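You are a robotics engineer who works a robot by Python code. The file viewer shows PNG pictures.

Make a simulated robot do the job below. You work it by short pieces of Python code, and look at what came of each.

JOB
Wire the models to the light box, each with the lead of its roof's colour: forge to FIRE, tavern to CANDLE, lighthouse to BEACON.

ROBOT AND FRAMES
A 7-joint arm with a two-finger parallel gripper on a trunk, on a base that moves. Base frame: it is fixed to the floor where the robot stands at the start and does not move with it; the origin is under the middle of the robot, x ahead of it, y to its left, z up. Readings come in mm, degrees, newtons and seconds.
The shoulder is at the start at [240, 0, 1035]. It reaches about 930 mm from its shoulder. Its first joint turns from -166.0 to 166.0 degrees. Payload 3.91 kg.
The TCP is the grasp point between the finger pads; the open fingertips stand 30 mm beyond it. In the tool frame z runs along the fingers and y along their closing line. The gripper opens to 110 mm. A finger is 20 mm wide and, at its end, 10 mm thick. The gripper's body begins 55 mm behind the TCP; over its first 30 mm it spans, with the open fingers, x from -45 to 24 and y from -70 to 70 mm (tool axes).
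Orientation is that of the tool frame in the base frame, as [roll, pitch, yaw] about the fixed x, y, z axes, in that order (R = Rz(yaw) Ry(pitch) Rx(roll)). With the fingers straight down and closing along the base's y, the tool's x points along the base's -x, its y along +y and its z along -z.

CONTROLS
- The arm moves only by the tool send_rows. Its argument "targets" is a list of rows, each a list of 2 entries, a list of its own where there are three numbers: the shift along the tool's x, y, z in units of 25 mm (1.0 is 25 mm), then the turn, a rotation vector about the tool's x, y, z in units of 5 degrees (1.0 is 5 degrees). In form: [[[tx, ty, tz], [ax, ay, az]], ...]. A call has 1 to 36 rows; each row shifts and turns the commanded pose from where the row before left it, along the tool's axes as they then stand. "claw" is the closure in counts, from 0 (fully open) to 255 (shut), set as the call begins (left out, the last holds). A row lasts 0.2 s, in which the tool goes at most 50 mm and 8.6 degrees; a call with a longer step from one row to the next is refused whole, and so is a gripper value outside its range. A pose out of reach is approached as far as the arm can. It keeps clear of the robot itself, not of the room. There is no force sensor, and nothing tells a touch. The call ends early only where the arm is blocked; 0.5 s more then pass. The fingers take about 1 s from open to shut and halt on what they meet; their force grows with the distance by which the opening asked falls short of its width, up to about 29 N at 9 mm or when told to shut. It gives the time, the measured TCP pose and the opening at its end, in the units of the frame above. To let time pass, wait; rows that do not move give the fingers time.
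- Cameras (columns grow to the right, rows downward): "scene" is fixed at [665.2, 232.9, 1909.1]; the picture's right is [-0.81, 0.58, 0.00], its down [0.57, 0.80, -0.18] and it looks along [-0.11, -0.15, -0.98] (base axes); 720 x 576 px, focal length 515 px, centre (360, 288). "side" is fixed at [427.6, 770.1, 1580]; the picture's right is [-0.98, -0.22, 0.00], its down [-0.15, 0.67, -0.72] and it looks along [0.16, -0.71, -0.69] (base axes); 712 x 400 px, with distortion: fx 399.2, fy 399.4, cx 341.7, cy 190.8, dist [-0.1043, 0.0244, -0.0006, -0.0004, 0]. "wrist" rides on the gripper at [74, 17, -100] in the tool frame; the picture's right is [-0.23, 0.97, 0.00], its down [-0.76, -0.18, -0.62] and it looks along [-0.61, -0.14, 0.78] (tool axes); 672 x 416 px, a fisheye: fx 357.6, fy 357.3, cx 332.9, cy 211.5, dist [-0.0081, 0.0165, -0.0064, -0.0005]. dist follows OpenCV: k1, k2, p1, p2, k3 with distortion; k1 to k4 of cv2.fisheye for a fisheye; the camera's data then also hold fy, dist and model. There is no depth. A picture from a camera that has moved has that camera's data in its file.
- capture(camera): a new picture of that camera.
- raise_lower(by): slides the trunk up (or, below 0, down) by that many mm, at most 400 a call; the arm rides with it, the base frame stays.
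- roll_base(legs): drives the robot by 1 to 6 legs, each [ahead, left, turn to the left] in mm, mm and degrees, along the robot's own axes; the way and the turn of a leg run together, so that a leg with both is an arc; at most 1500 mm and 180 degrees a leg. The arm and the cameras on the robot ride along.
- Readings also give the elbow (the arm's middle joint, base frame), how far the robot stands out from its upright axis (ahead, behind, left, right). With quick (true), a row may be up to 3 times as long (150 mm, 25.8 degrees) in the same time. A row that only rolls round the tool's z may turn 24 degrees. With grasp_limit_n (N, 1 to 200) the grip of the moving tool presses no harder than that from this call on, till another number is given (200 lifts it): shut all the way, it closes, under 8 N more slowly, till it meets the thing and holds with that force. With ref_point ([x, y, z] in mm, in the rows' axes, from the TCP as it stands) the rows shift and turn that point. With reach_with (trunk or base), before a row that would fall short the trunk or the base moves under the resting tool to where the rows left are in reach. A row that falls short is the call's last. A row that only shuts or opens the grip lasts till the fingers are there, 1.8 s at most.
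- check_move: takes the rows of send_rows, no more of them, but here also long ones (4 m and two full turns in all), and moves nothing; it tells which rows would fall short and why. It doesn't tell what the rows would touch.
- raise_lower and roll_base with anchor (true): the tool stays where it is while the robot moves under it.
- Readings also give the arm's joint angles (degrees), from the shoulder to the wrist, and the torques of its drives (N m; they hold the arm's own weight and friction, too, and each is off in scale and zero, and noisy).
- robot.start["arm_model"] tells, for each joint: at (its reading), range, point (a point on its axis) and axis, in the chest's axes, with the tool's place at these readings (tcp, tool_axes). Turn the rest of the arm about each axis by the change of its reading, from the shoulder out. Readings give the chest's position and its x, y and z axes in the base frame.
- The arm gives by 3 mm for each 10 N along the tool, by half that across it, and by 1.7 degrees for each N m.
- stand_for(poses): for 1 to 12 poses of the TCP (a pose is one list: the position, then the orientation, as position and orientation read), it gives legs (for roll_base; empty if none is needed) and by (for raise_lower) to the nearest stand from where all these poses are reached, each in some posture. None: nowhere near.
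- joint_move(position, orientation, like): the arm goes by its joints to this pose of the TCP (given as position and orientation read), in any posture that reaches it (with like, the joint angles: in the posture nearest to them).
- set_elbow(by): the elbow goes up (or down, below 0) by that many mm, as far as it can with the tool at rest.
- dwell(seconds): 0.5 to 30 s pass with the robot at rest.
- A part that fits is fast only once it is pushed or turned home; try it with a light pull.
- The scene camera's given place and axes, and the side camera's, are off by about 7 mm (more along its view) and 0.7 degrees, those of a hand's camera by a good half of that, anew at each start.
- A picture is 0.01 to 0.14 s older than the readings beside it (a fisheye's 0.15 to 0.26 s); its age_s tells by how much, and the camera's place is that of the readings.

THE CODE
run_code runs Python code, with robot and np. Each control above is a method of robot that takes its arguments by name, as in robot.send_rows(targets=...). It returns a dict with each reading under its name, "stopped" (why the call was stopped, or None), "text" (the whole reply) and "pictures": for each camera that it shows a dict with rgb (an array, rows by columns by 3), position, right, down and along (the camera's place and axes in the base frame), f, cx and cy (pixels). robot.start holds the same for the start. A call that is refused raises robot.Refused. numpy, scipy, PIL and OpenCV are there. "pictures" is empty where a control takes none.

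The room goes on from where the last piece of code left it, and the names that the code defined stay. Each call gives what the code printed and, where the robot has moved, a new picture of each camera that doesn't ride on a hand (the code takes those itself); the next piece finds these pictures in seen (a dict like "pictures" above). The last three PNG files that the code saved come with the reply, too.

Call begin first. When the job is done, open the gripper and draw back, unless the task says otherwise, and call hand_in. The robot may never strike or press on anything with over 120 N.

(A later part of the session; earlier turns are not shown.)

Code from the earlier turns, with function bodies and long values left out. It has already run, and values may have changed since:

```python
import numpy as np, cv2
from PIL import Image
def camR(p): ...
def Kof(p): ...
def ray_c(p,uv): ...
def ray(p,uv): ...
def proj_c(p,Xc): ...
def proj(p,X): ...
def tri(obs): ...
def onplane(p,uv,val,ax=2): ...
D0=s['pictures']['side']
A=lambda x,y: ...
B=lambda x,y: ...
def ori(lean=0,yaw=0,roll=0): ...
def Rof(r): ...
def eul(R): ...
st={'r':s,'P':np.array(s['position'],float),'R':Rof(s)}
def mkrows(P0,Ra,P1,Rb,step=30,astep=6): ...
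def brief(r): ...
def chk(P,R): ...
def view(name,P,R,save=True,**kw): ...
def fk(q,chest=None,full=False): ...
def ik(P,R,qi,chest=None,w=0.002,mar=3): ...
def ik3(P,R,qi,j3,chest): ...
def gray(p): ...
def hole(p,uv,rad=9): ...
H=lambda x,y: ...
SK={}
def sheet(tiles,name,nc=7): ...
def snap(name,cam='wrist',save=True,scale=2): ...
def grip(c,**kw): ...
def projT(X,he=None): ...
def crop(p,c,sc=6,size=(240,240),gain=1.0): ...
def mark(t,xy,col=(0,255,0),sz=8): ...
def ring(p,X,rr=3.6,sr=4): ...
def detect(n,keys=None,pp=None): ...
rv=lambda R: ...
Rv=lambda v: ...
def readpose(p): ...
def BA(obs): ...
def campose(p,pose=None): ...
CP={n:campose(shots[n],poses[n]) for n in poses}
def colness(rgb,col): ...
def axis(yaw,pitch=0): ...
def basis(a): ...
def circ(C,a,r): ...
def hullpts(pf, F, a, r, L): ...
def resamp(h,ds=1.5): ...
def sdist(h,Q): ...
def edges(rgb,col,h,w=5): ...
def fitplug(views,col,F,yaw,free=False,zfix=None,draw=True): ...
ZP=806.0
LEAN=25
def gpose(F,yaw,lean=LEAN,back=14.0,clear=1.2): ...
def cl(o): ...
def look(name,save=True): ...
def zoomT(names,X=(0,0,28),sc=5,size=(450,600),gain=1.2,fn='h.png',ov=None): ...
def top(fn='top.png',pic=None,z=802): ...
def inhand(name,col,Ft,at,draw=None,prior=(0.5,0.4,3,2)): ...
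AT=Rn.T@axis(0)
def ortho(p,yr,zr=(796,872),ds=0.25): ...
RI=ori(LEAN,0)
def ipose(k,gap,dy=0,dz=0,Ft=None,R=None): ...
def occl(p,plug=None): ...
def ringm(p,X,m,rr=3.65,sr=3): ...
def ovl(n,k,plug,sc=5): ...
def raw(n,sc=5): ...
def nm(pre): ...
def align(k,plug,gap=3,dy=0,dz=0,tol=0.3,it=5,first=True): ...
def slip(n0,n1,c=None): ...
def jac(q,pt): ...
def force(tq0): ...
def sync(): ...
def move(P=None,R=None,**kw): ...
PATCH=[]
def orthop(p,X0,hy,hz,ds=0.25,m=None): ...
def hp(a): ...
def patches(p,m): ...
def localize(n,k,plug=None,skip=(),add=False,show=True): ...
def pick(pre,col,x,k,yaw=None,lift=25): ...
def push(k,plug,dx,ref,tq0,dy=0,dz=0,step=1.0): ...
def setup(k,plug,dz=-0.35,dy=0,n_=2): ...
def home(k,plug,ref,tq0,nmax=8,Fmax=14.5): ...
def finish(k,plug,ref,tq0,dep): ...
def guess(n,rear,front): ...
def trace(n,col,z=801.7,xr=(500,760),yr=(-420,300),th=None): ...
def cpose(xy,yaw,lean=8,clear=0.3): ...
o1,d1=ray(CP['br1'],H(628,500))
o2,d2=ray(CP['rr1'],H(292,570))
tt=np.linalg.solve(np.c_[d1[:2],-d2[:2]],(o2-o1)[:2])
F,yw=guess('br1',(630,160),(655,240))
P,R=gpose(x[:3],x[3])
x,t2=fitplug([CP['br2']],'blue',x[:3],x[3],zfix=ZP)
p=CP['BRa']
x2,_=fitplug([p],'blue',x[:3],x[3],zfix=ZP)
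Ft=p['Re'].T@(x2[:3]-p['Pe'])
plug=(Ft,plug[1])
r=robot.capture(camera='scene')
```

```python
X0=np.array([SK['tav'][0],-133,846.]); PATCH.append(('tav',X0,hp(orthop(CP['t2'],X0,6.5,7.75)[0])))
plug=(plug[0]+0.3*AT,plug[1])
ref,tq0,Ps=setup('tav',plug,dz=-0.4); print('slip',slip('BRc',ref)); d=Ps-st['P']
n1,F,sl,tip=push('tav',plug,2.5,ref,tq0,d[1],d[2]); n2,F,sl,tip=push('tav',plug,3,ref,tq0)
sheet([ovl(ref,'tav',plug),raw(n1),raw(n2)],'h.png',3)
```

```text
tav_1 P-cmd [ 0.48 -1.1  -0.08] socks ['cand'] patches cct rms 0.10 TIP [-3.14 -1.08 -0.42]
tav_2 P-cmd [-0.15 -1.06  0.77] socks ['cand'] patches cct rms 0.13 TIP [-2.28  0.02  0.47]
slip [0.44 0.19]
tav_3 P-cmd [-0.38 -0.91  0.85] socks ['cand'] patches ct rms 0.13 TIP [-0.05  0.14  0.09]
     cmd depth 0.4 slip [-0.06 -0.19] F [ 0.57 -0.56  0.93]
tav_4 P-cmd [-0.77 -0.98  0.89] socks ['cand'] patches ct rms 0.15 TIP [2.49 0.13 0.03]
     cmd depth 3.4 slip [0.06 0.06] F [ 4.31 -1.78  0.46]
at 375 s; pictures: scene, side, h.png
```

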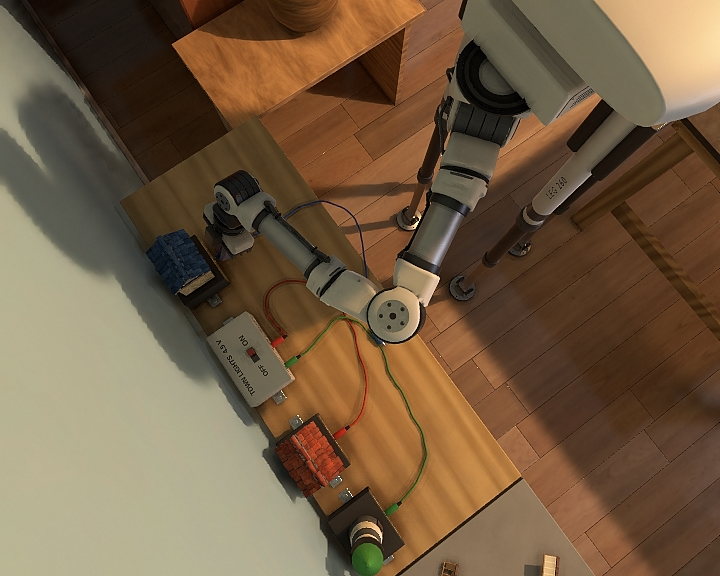

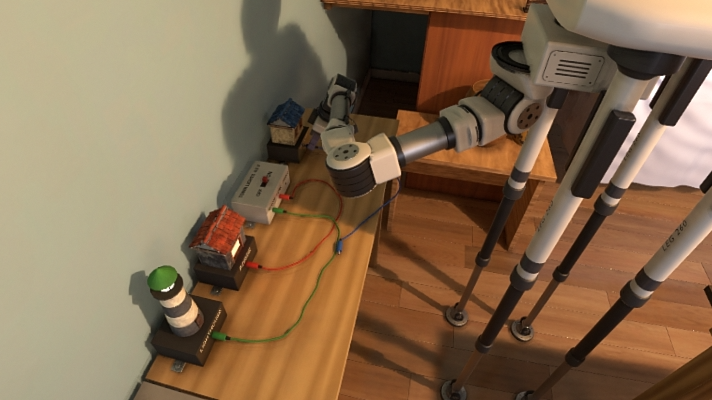

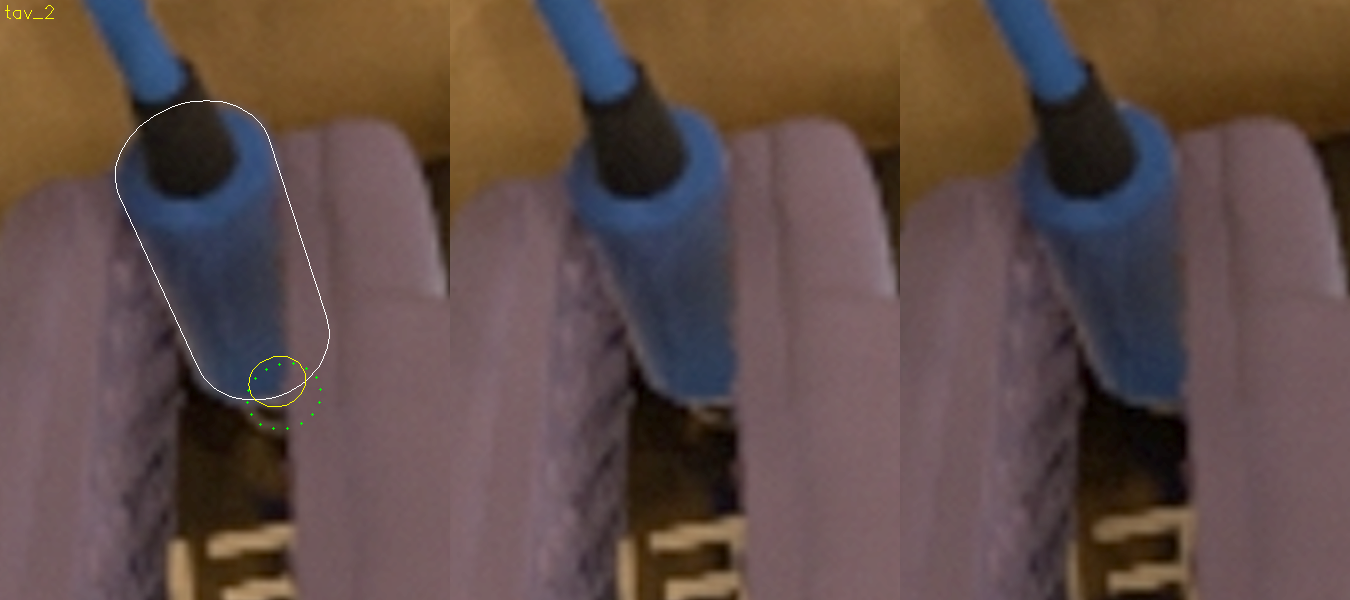

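```python
tip=home('tav',plug,ref,tq0)
```

```text
tav_5 P-cmd [-1.14 -1.06  0.81] socks ['cand'] patches ct rms 0.17 TIP [ 4.08  0.16 -0.11]
     cmd depth 5.4 slip [-0.06 -0.19] F [ 5.55 -2.35  0.73]
tav_6 P-cmd [-2.   -1.01  0.97] socks ['cand'] patches ct rms 0.19 TIP [ 5.12  0.14 -0.09]
     cmd depth 7.4 slip [0.06 0.06] F [ 8.19 -1.72  0.62]
tav_7 P-cmd [-1.75 -0.95  0.92] socks ['cand'] patches ct rms 0.21 TIP [ 7.39  0.15 -0.1 ]
     cmd depth 9.4 slip [-0.06  0.06] F [ 6.98 -1.02  0.58]
tav_8 P-cmd [-1.66 -1.03  0.91] socks ['cand'] patches ct rms 0.18 TIP [ 9.48  0.14 -0.12]
     cmd depth 11.4 slip [-0.19 -0.19] F [ 7.34 -1.82  0.48]
tav_9 P-cmd [-3.53 -0.94  1.03] socks ['cand'] patches ct rms 0.21 TIP [ 9.54  0.13 -0.1 ]
     cmd depth 13.4 slip [-0.19 -0.19] F [ 9.72 -0.84  0.8 ]
tav_10 P-cmd [-5.09 -1.06  1.04] socks ['cand'] patches ct rms 0.23 TIP [ 9.84  0.16 -0.27]
     cmd depth 15.4 slip [-0.06 -0.19] F [14.75 -2.83  0.86]
at 383 s; pictures: scene, side, h.png
```

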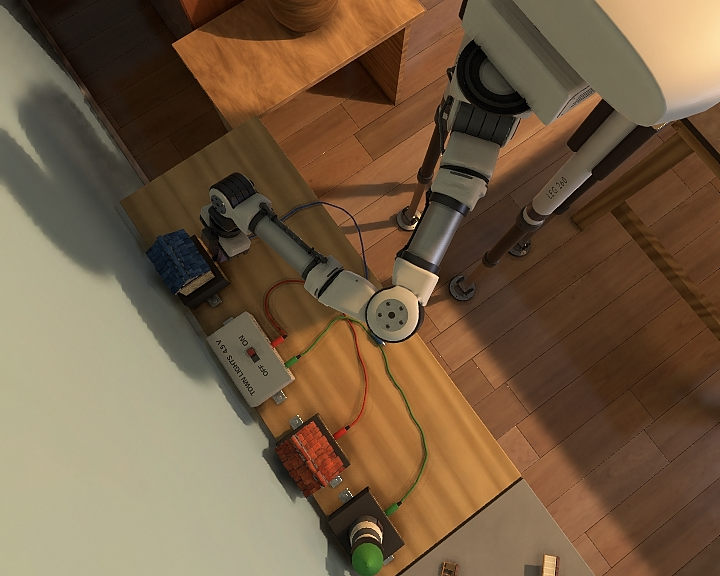

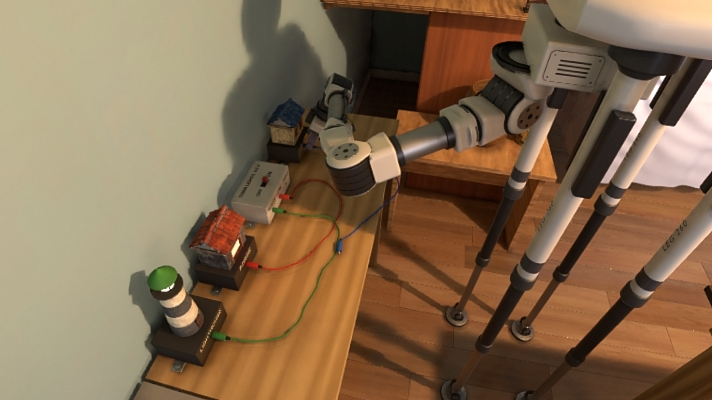

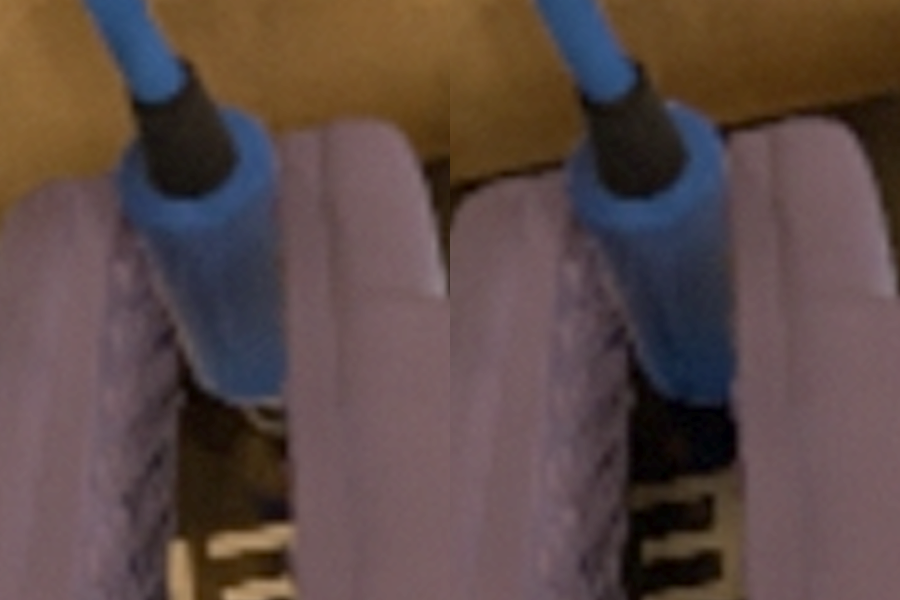

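```python
n3=finish('tav',plug,ref,tq0,9.0)
move([680,-100,915],ori(LEAN,0),step=20,astep=4,claw=cl(90))
move([685,11,890],ori(15,0),step=20,astep=4); look('c1'); localize('c1','cand')
move([670,-5,895],ori(15,50),step=20,astep=5); look('c2'); localize('c2','cand')
move([575,150,900],ori(LEAN,88),step=25,astep=5,claw=cl(34)); look('bl2')
```

```text
tav_11 P-cmd [ 0.99 -0.96  0.78] socks ['cand'] patches ct rms 0.14 TIP [9.16 0.08 0.02]
     cmd depth 8.2 slip [-0.31 -0.31] F [0.61 0.18 0.14]
tav_12 P-cmd [-3.42 -1.03  0.95] socks ['cand'] patches ct rms 0.21 TIP [ 9.51  0.12 -0.14]
     cmd depth 13.2 slip [-0.19 -0.06] F [ 9.6  -0.93  0.69]
tav_13 P-cmd [-0.58 -1.05  0.86] socks ['cand'] patches ct rms 0.16 TIP [ 9.32  0.11 -0.  ]
     cmd depth 10.0 slip [-0.19 -0.31] F [ 3.66 -0.62  0.31]
open 31.6
tav_15 P-cmd [ 1.41 -0.43  0.48] socks ['cand'] patches ttccc rms 0.12
t 394.1 pos [679.8, -99.5, 916.2] err [-0.2  0.5  1.2] aerr [ 0.   0.1 -0. ] open 90.5 stop None 
   q [-49.7, 80.2, 94.1, 129.4, -55.2, -88.5, -79.4] elb [497.6, 249.9, 1088.4] tq [1.23, 12.07, -8.13, 1.42, 0.43, 0.02, 0.07]
t 395.8 pos [686.9, 8.3, 891.9] err [ 1.9 -2.7  1.9] aerr [ 0.  -0.3 -0. ] open 90.5 stop None 
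   q [-64.6, 81.3, 96.0, 124.8, -66.1, -82.6, -61.4] elb [422.9, 306.4, 1094.7] tq [0.82, 12.46, -8.53, 1.8, 0.4, 0.08, 0.02]
c1 P-cmd [ 0.31 -1.99  1.41] socks ['cand'] patches ttttccccf rms 0.09
t 398.9 pos [670.4, -5.5, 894.9] err [ 0.4 -0.5 -0.1] aerr [ 0.03 -0.28  0.15] open 90.5 stop None 
   q [-56.0, 79.7, 94.5, 123.6, -65.3, -98.8, -116.7] elb [466.1, 271.8, 1087.6] tq [0.92, 13.13, -8.85, 1.53, 0.22, -0.19, 0.1]
c2 P-cmd [ 0.18 -1.02  1.18] socks ['cand'] patches ttcccffft rms 0.10
t 401.6 pos [575.7, 147.7, 899.4] err [ 0.7 -2.3 -0.6] aerr [ 0.19 -0.19  0.02] open 33.9 stop None 
   q [-76.4, 93.3, 103.6, 134.4, -68.9, -99.0, -146.9] elb [358.9, 342.4, 1167.2] tq [0.95, 11.8, -7.53, 1.26, 0.24, -0.47, 0.02]
at 402 s; pictures: scene, side, c1.png, c2.png, bl2.png
```

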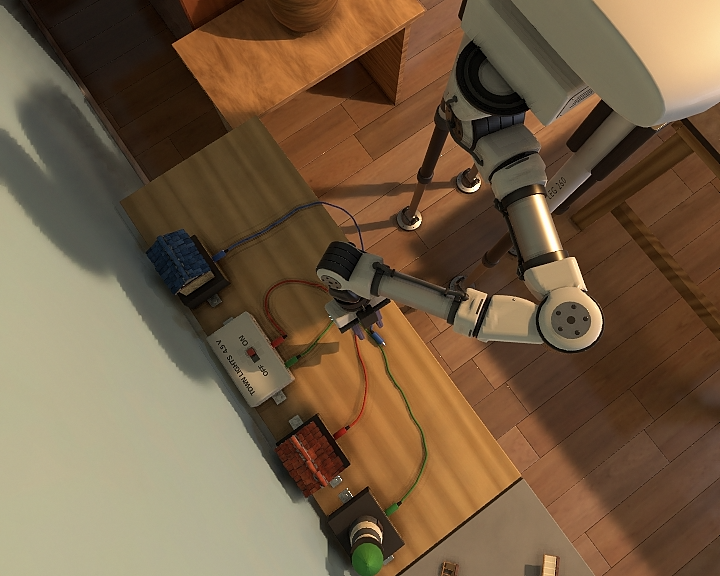

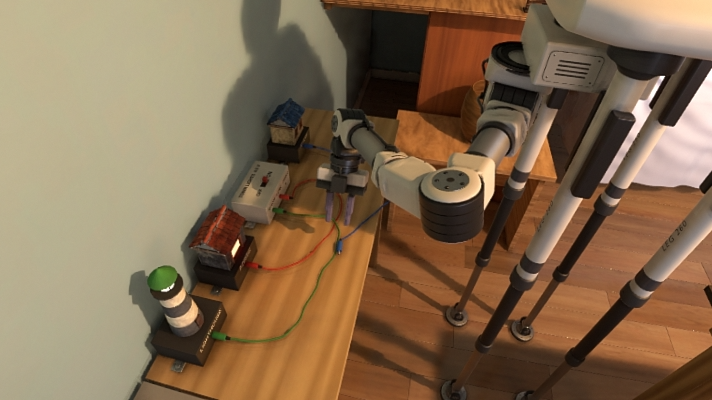

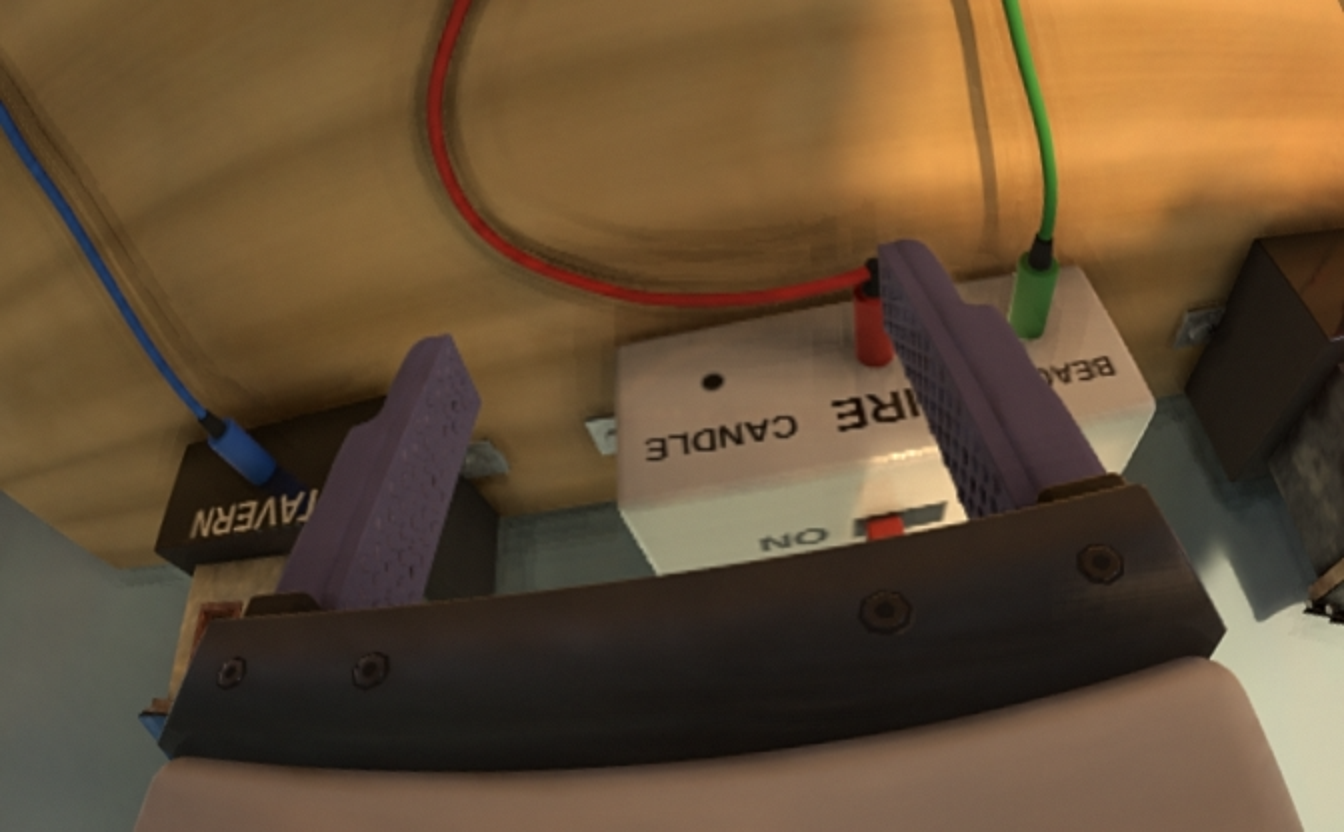

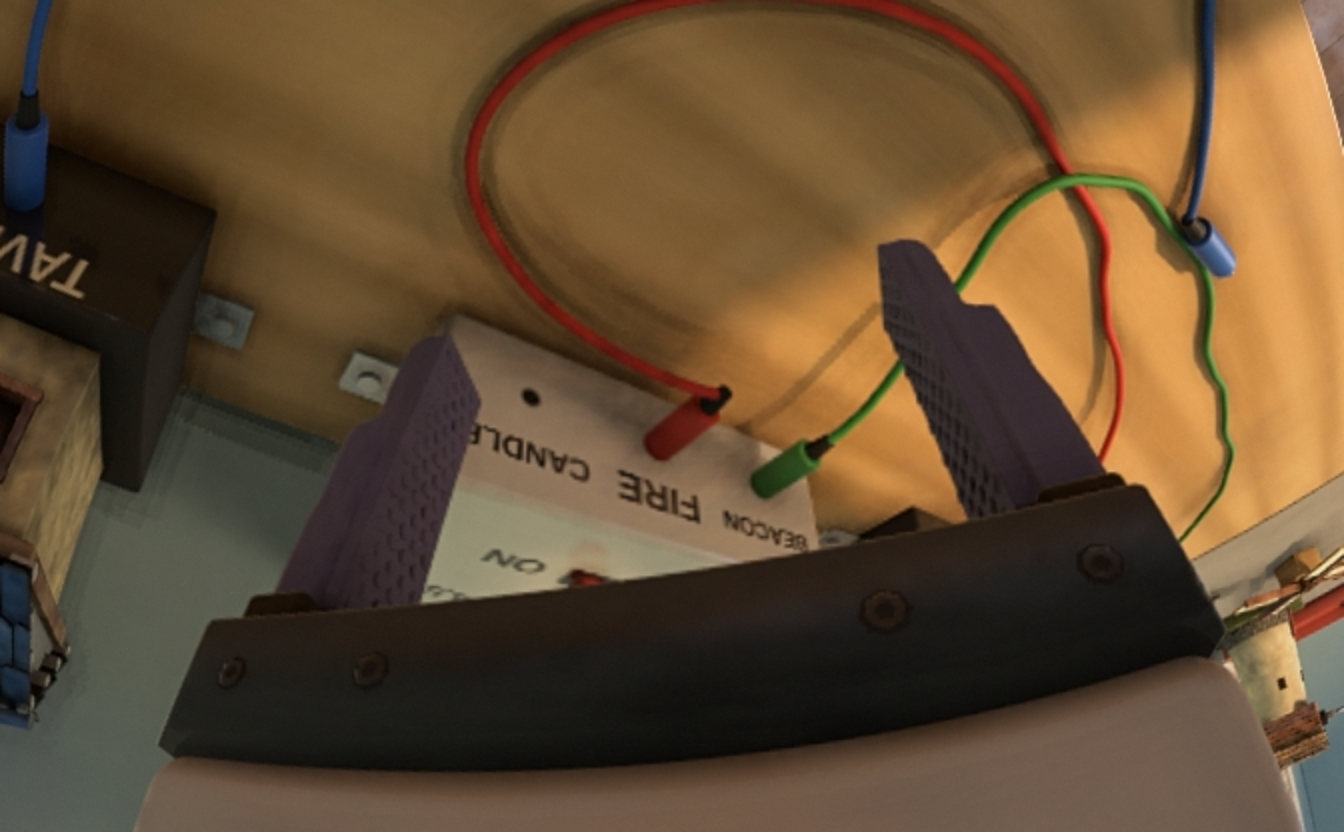

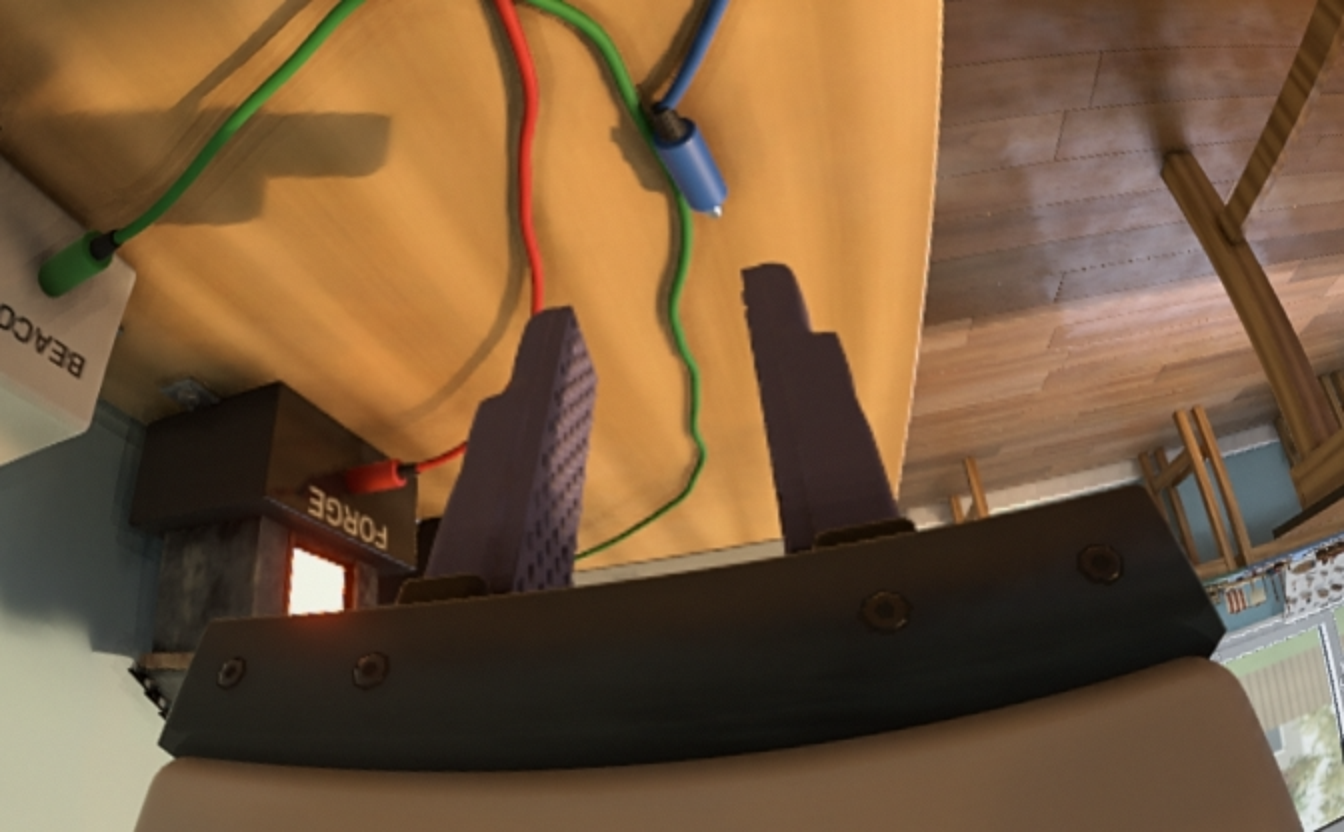

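```python
# red loop height in front of CANDLE: match rays of c1 with the curve in c2
cur2=np.array([H(*q) for q in [(473,170),(485,222),(515,268),(550,308),(600,343),(650,371),(712,393)]])
tt=np.linspace(0,6,200); cur2=np.c_[np.interp(tt,range(7),cur2[:,0]),np.interp(tt,range(7),cur2[:,1])]
for q in [(560,273),(630,295),(700,300),(770,296),(830,285)]:
    o,d=ray(CP['c1'],H(*q)); Xs=o+np.outer(np.linspace(120,230,300),d); U=proj(CP['c2'],Xs); D=np.linalg.norm(U[:,None]-cur2[None],axis=2).min(1); print(Xs[D.argmin()],D.min().round(1), onplane(CP['c1'],H(*q),729,0))
localize('bl2','forge'); F,yw=guess('bl2',(675,135),(712,205)); print(F,yw)
x,t=fitplug([CP['bl2']],'blue',F,yw,zfix=ZP)
C=x[:3]-axis(x[3])*14; R=ori(3,x[3]); tipc=np.array([C[0],C[1],804.2]); P=tipc-30*R[:,2]
chk(P+[0,0,20],R); move(P+[0,0,20],R,step=12,astep=4,claw=cl(24)); look('bl3')
x,t2=fitplug([CP['bl3']],'blue',x[:3],x[3],zfix=ZP); sheet(t+t2,'h2.png',2)
```

```text
[720.27 -26.25 805.41] 0.2 [729.   -29.76 794.84]
[726.36  -6.34 815.14] 0.1 [729.    -6.98 812.26]
[727.87  13.59 821.54] 0.1 [729.    13.48 820.38]
[725.37  33.08 827.82] 0.1 [729.    33.22 824.17]
[713.44  47.98 839.81] 1.3 [729.    50.5  824.17]
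bl2 P-cmd [ 0.01 -2.98 -0.25] socks [] patches bf rms 0.38
[564.54 194.14 806.  ] 97.54197856684371
blue F [564.54 193.19 806.  ] yaw,pitch,r,L [98.48 -0.01  6.3  27.5 ] med res 0.29
every row is in reach
t 404.0 pos [567.8, 175.7, 855.8] err [ 0.96 -2.09  1.64] aerr [ 0.11 -0.08  0.11] open 23.9 stop None 
   q [-91.4, 83.6, 103.2, 127.9, -74.5, -85.8, -136.8] elb [265.2, 357.9, 1108.9] tq [0.37, 12.8, -7.71, 1.96, 0.13, 0.05, 0.1]
blue F [564.84 192.92 806.  ] yaw,pitch,r,L [97.96 -0.03  6.31 27.5 ] med res 0.45
at 405 s; pictures: scene, side, bl3.png, h2.png
```

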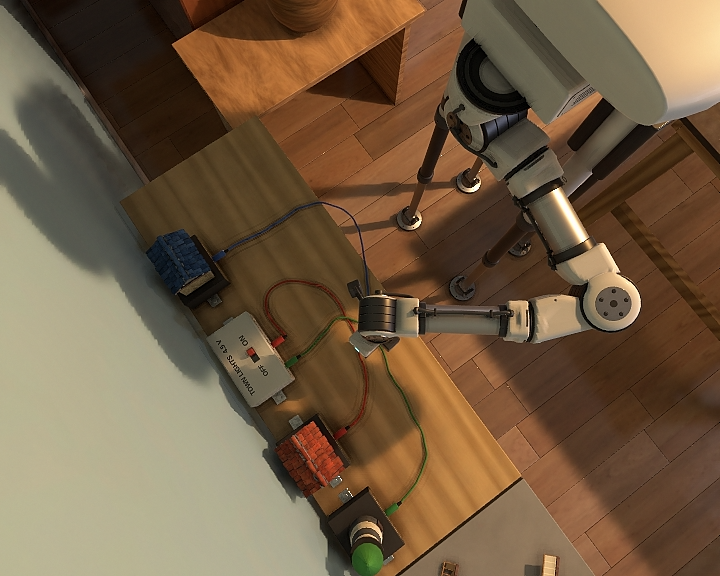

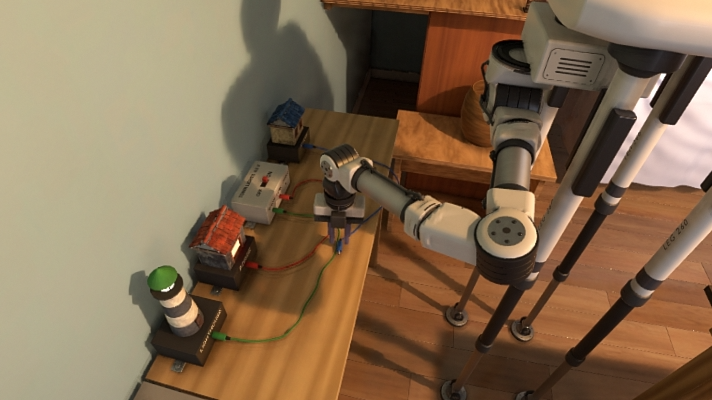

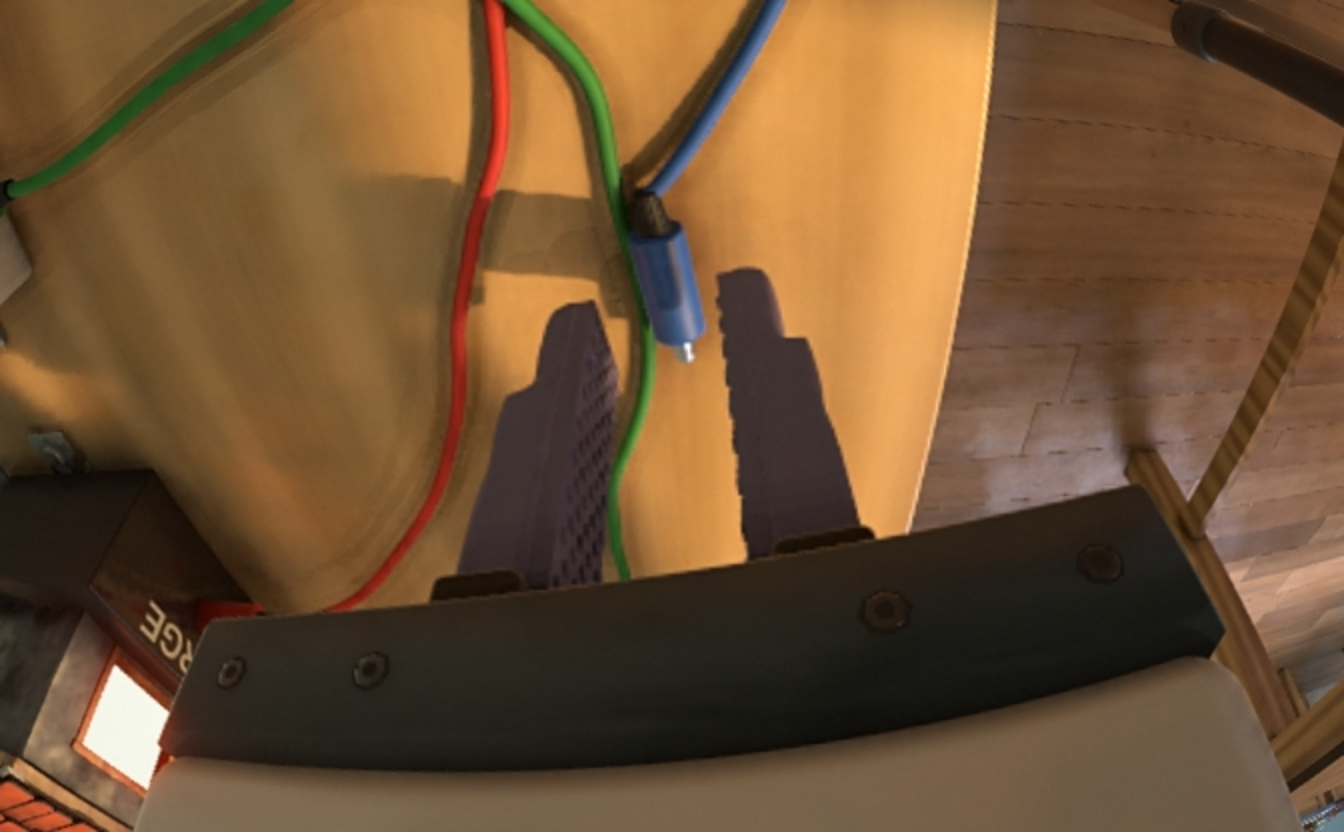

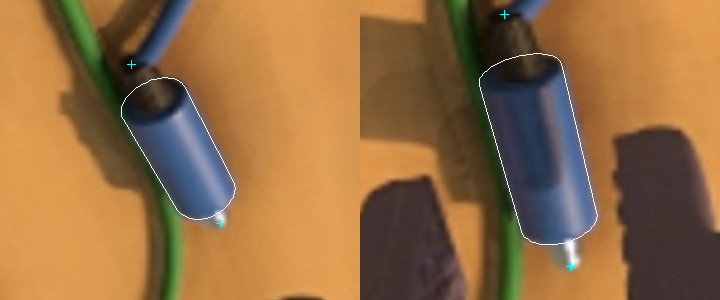

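```python
st['P']=st['P']+[0.4,-2,0.8]
C=x[:3]-axis(x[3])*14; R=ori(3,x[3]); P=np.array([C[0],C[1],804.3])-30*R[:,2]
move(P+[0,0,4],R,step=6); move(P,R,step=2); look('bl4',False); print(CP['bl4']['Pe']-P)
print(grip(255)); look('bl5',False)
move(P+[-3,0,15],R,step=5); look('bl6')
sheet([raw(n) for n in('bl4','bl5','bl6')],'h.png',3)
```

```text
t 405.4 pos [566.1, 177.6, 837.6] err [-0.9   0.1  -0.66] aerr [ 0.21 -0.07  0.03] open 23.9 stop None 
   q [-91.2, 83.0, 105.8, 126.9, -72.5, -84.0, -136.1] elb [267.2, 359.2, 1103.6] tq [0.19, 11.73, -8.04, 2.58, 0.14, 0.05, 0.07]
t 406.0 pos [568.2, 177.6, 834.5] err [1.2  0.1  0.24] aerr [ 0.21 -0.07  0.13] open 23.9 stop None 
   q [-91.0, 82.7, 106.1, 126.5, -72.1, -83.9, -136.0] elb [270.6, 354.6, 1103.4] tq [0.81, 11.79, -7.97, 2.0, 0.12, 0.07, 0.08]
[0.78 0.09 0.03]
11.8
t 409.8 pos [564.0, 177.5, 848.2] err [-0.    0.   -1.06] aerr [ 0.21 -0.07  0.03] open 11.8 stop None 
   q [-91.7, 83.6, 104.3, 127.9, -73.7, -85.0, -136.2] elb [269.1, 359.8, 1106.3] tq [0.44, 12.31, -8.22, 1.8, 0.0, -0.08, 0.07]
at 410 s; pictures: scene, side, bl6.png, h.png
```

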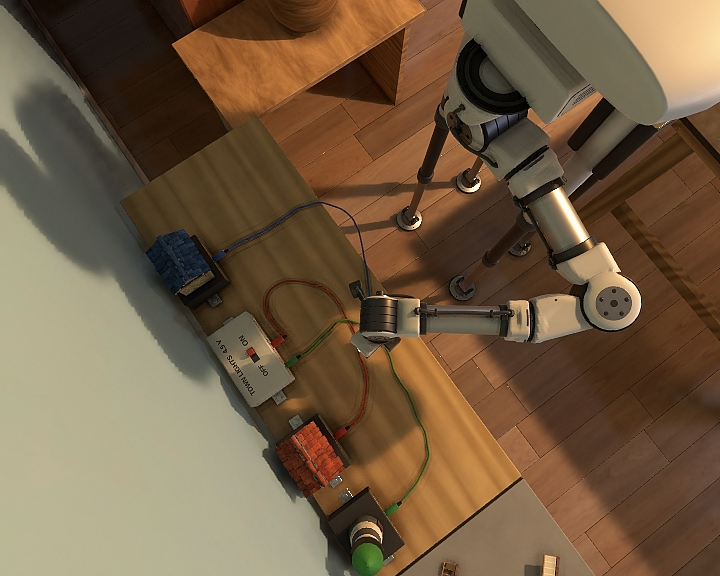

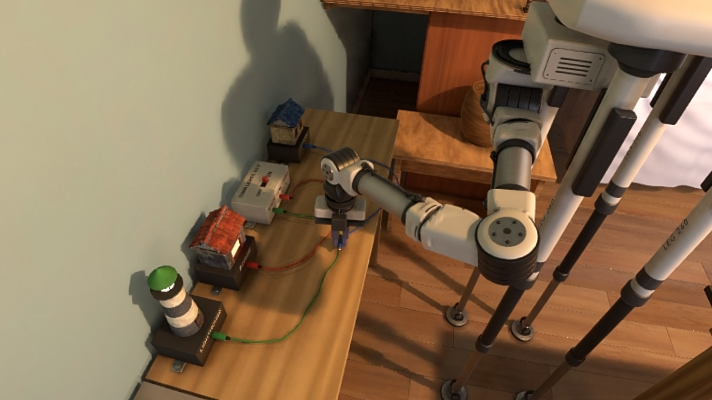

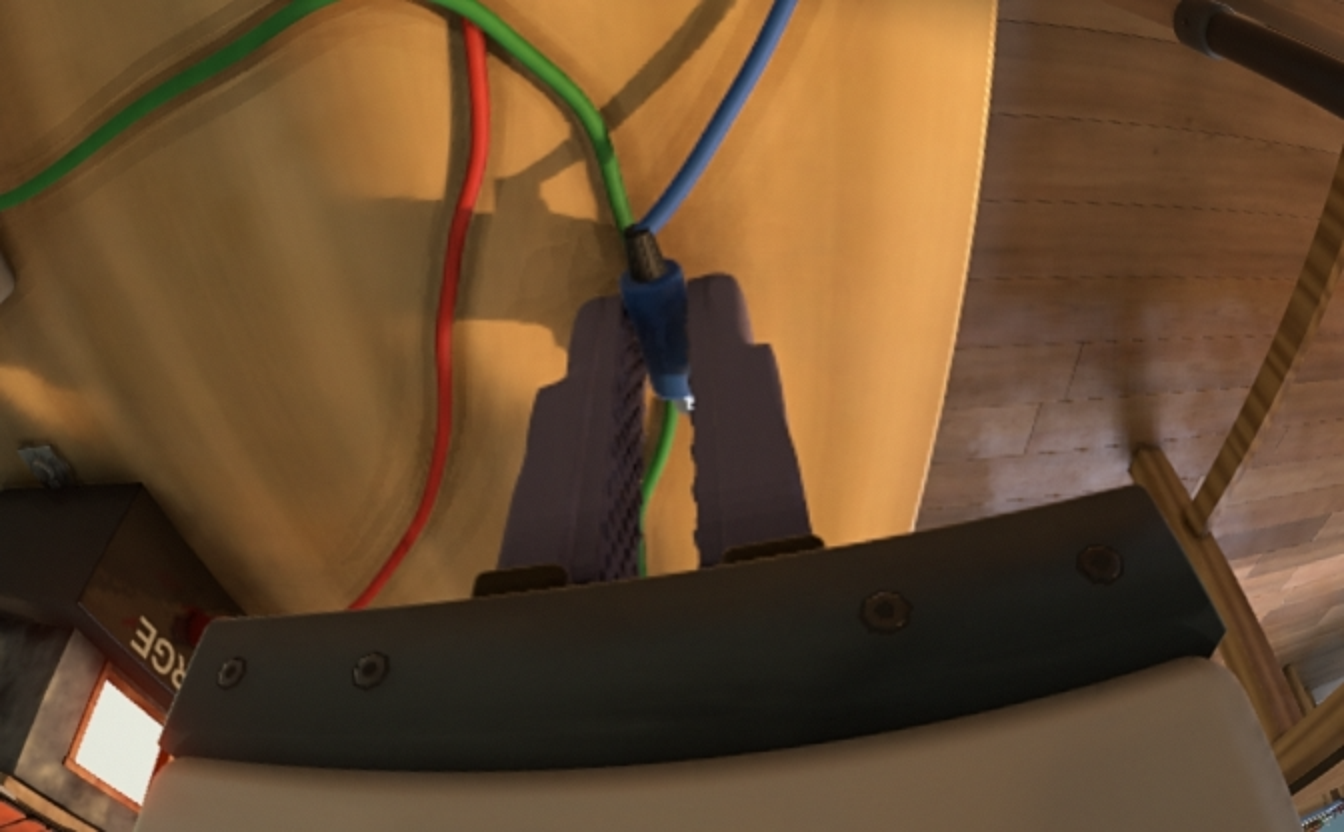

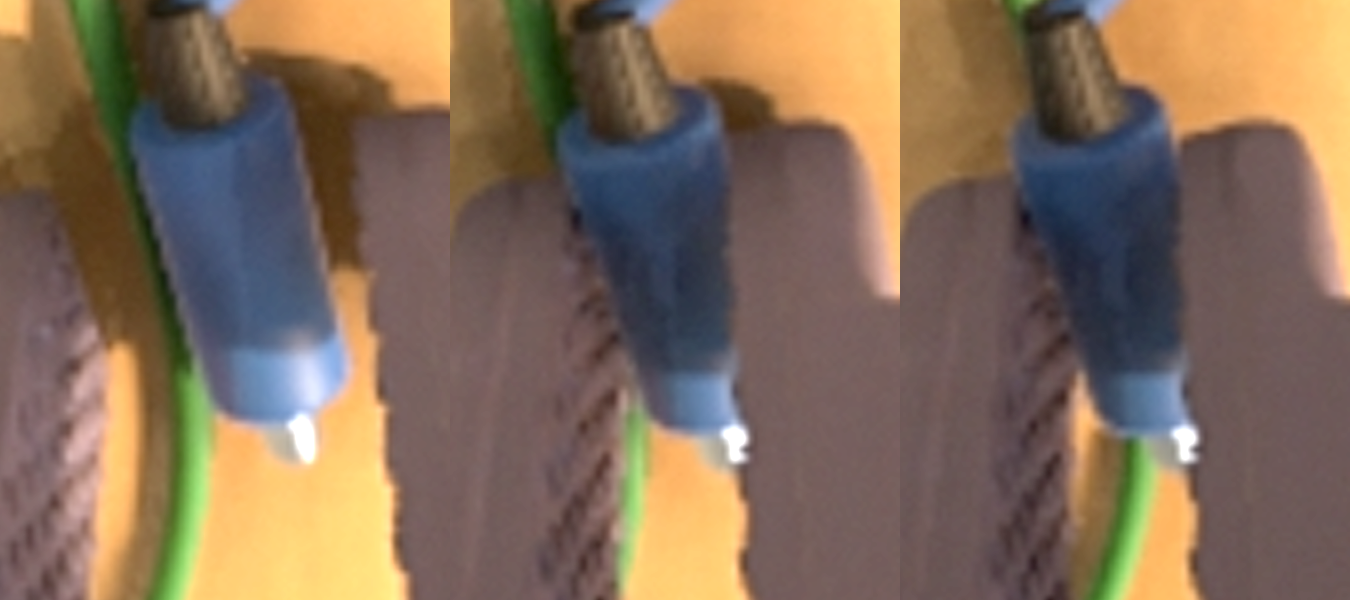

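```python
move([548,300,855],ori(3,88),step=8,astep=3); look('bl7')
X=trace('bl7','green',yr=(200,460)); print([(y,round(float(np.median(X[abs(X[:,1]-y)<2,0])),1)) for y in range(220,420,15) if (abs(X[:,1]-y)<2).sum()>3])
r=robot.capture(camera='scene'); top(pic=r['pictures']['scene'])
```

```text
t 414.1 pos [547.8, 299.2, 855.4] err [-0.2 -0.8  0.4] aerr [-0.11 -0.2  -0.01] open 11.8 stop None 
   q [-102.0, 87.1, 103.3, 117.7, -78.3, -80.2, -105.3] elb [200.4, 356.3, 1128.5] tq [0.87, 13.97, -8.68, 1.08, 0.15, -0.01, 0.18]
[(235, 571.6), (250, 577.2), (265, 579.8), (280, 564.7), (295, 582.9), (310, 581.8), (325, 586.7)]
at 415 s; pictures: scene, side, bl7.png, top.png
```

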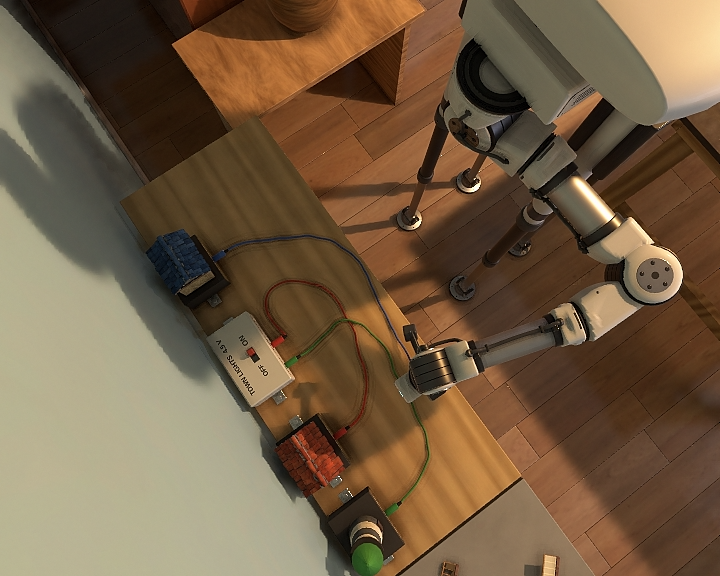

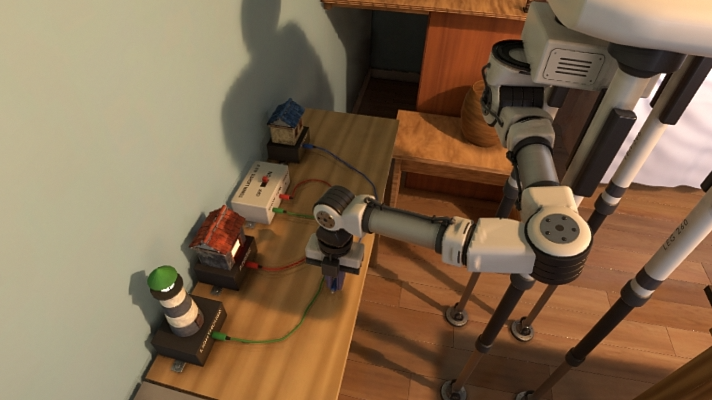

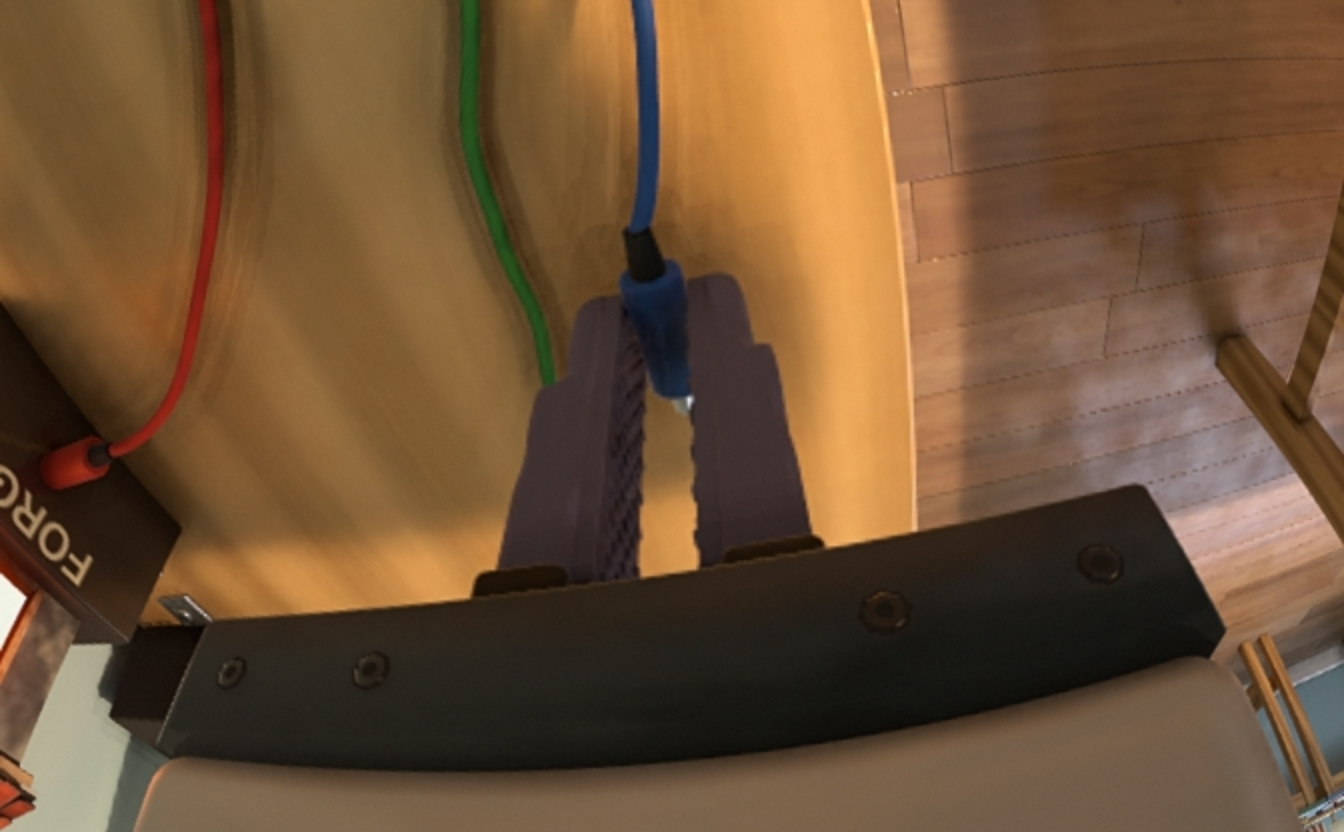

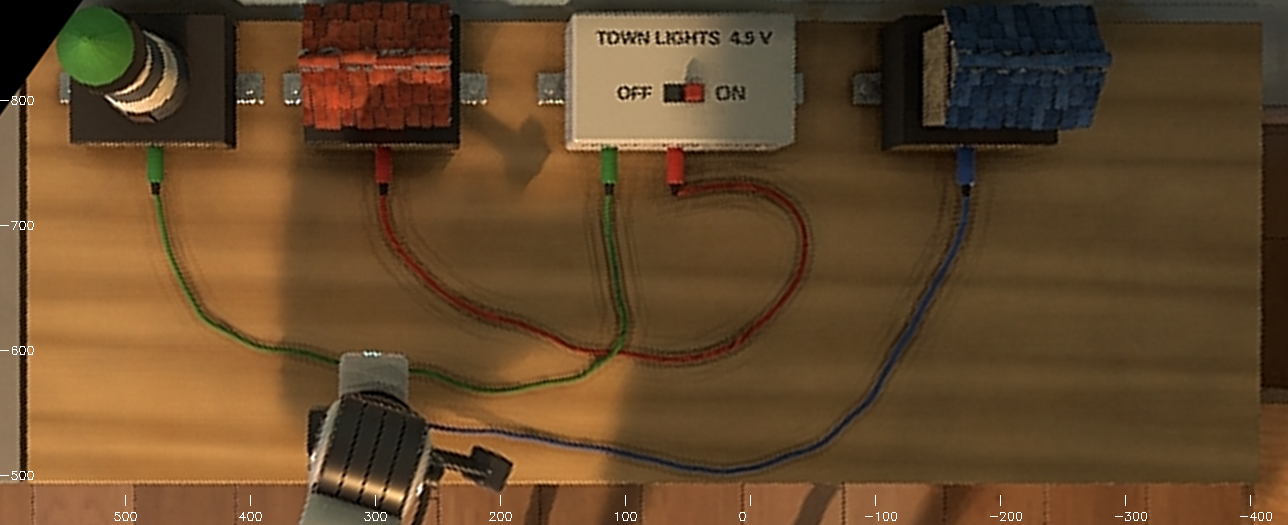

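```python
R=ori(3,88); move([549,302,834.5],R,step=5); grip(cl(28))
P,R=gpose([549.5,318,ZP],88); move(P+[0,0,18],R,step=8,astep=4); look('bl8'); localize('bl8','forge')
x,t=fitplug([CP['bl8']],'blue',[549.5,318,ZP],88,zfix=ZP); sheet(t,'h2.png',1)
```

```text
t 416.1 pos [549.3, 301.3, 833.2] err [ 0.3 -0.7 -1.3] aerr [-0.1  -0.1  -0.01] open 11.8 stop None 
   q [-101.6, 85.4, 105.2, 116.2, -76.1, -79.1, -104.9] elb [202.0, 358.4, 1120.4] tq [0.28, 13.92, -8.79, 1.64, 0.14, 0.03, 0.04]
t 419.2 pos [548.4, 291.9, 850.7] err [-0.17  0.56  0.48] aerr [-0.01 -0.27  0.07] open 27.6 stop None 
   q [-95.5, 92.2, 110.1, 127.2, -57.9, -86.4, -125.0] elb [240.8, 365.2, 1150.8] tq [0.67, 12.49, -7.76, 1.09, 0.54, -0.31, 0.06]
bl8 P-cmd [ 0.37 -0.31  1.35] socks [] patches fff rms 0.05
blue F [551.11 318.5  806.  ] yaw,pitch,r,L [88.2  -0.02  6.3  27.5 ] med res 0.31
at 420 s; pictures: scene, side, bl8.png, h2.png
```

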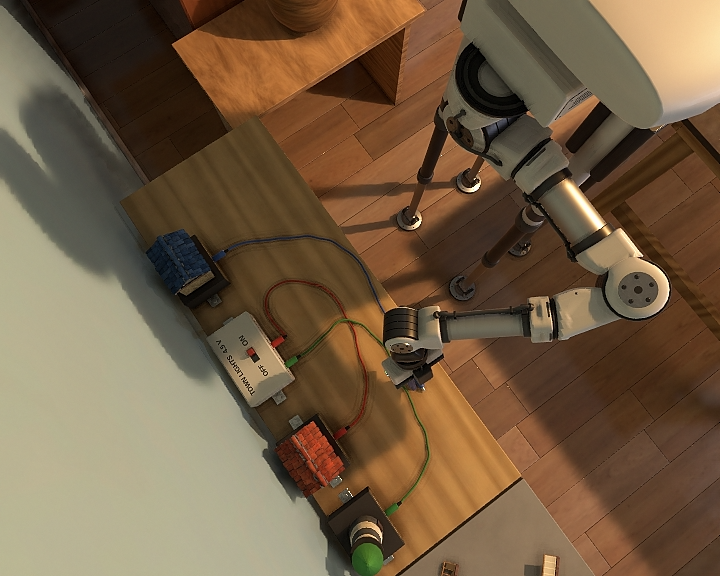

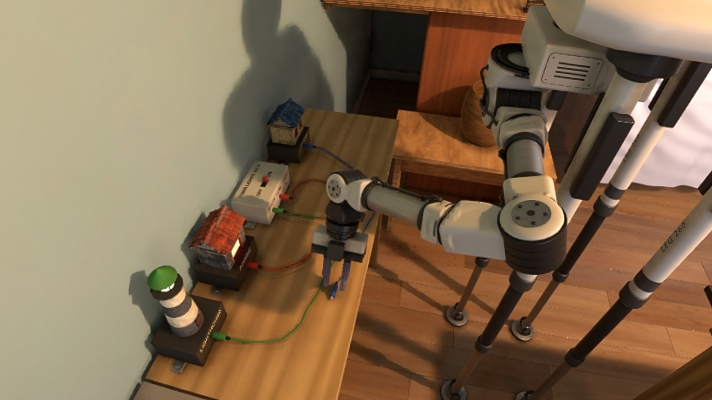

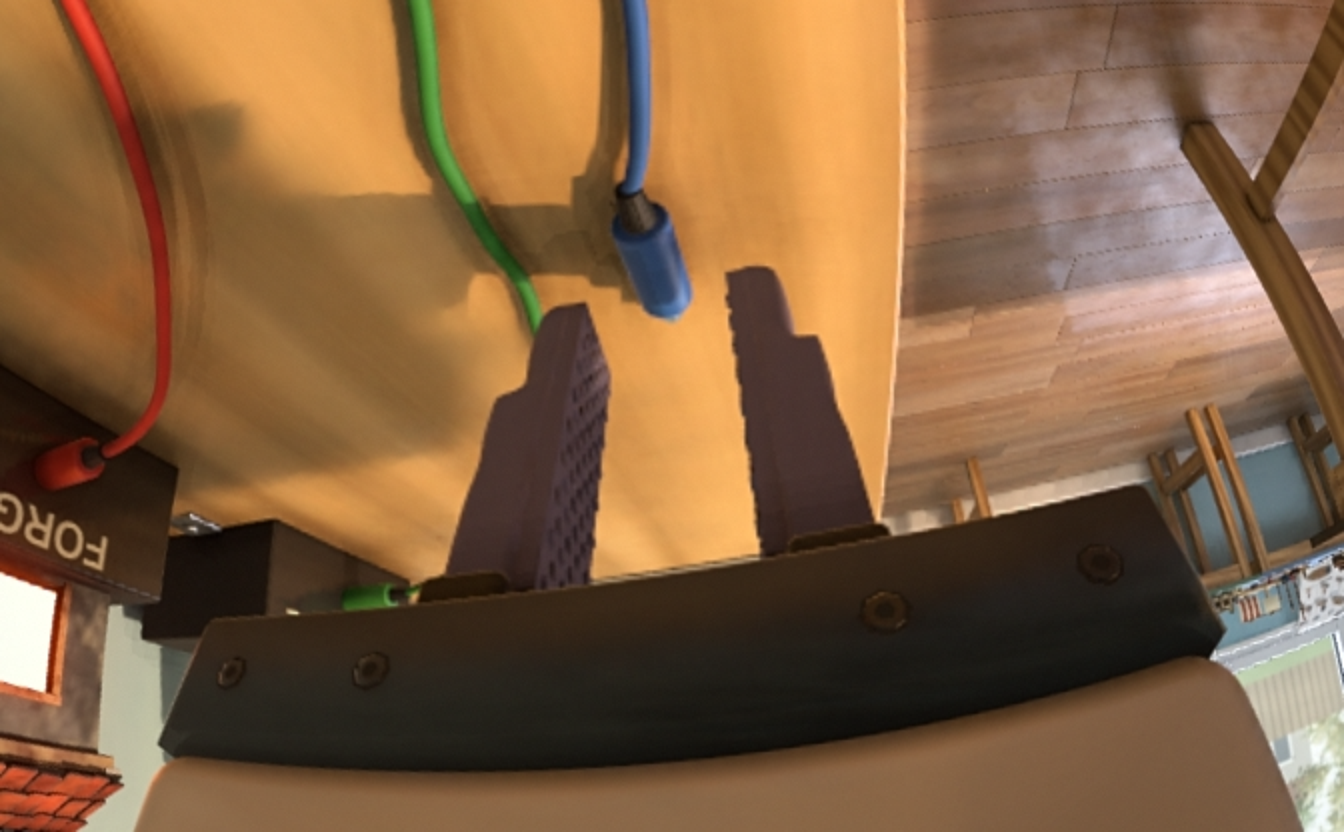

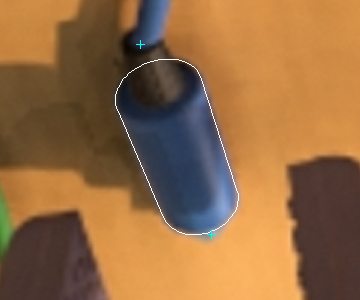

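```python
plug=pick('BL','blue',x,'forge')
```

```text
BLa P-cmd [ 0.   -0.42  1.55] socks [] patches fff rms 0.05
blue F [551.03 318.75 806.  ] yaw,pitch,r,L [87.8  -0.01  6.3  27.5 ] med res 0.28
F in tool [-12.82   0.36  37.18] nominal [-13.1    0.    35.03] axis [-0.91  0.    0.42]
open 11.9
t 425.6 pos [550.1, 291.5, 856.1] err [-0.17 -0.34 -1.12] aerr [-0.01 -0.27  0.27] open 11.9 stop None 
   q [-95.2, 91.9, 109.8, 126.7, -58.1, -86.7, -125.0] elb [238.8, 363.4, 1154.4] tq [0.31, 13.13, -8.51, 1.45, 0.33, -0.36, 0.11]
slip [0.44 0.31]
at 426 s; pictures: scene, side, h.png
```

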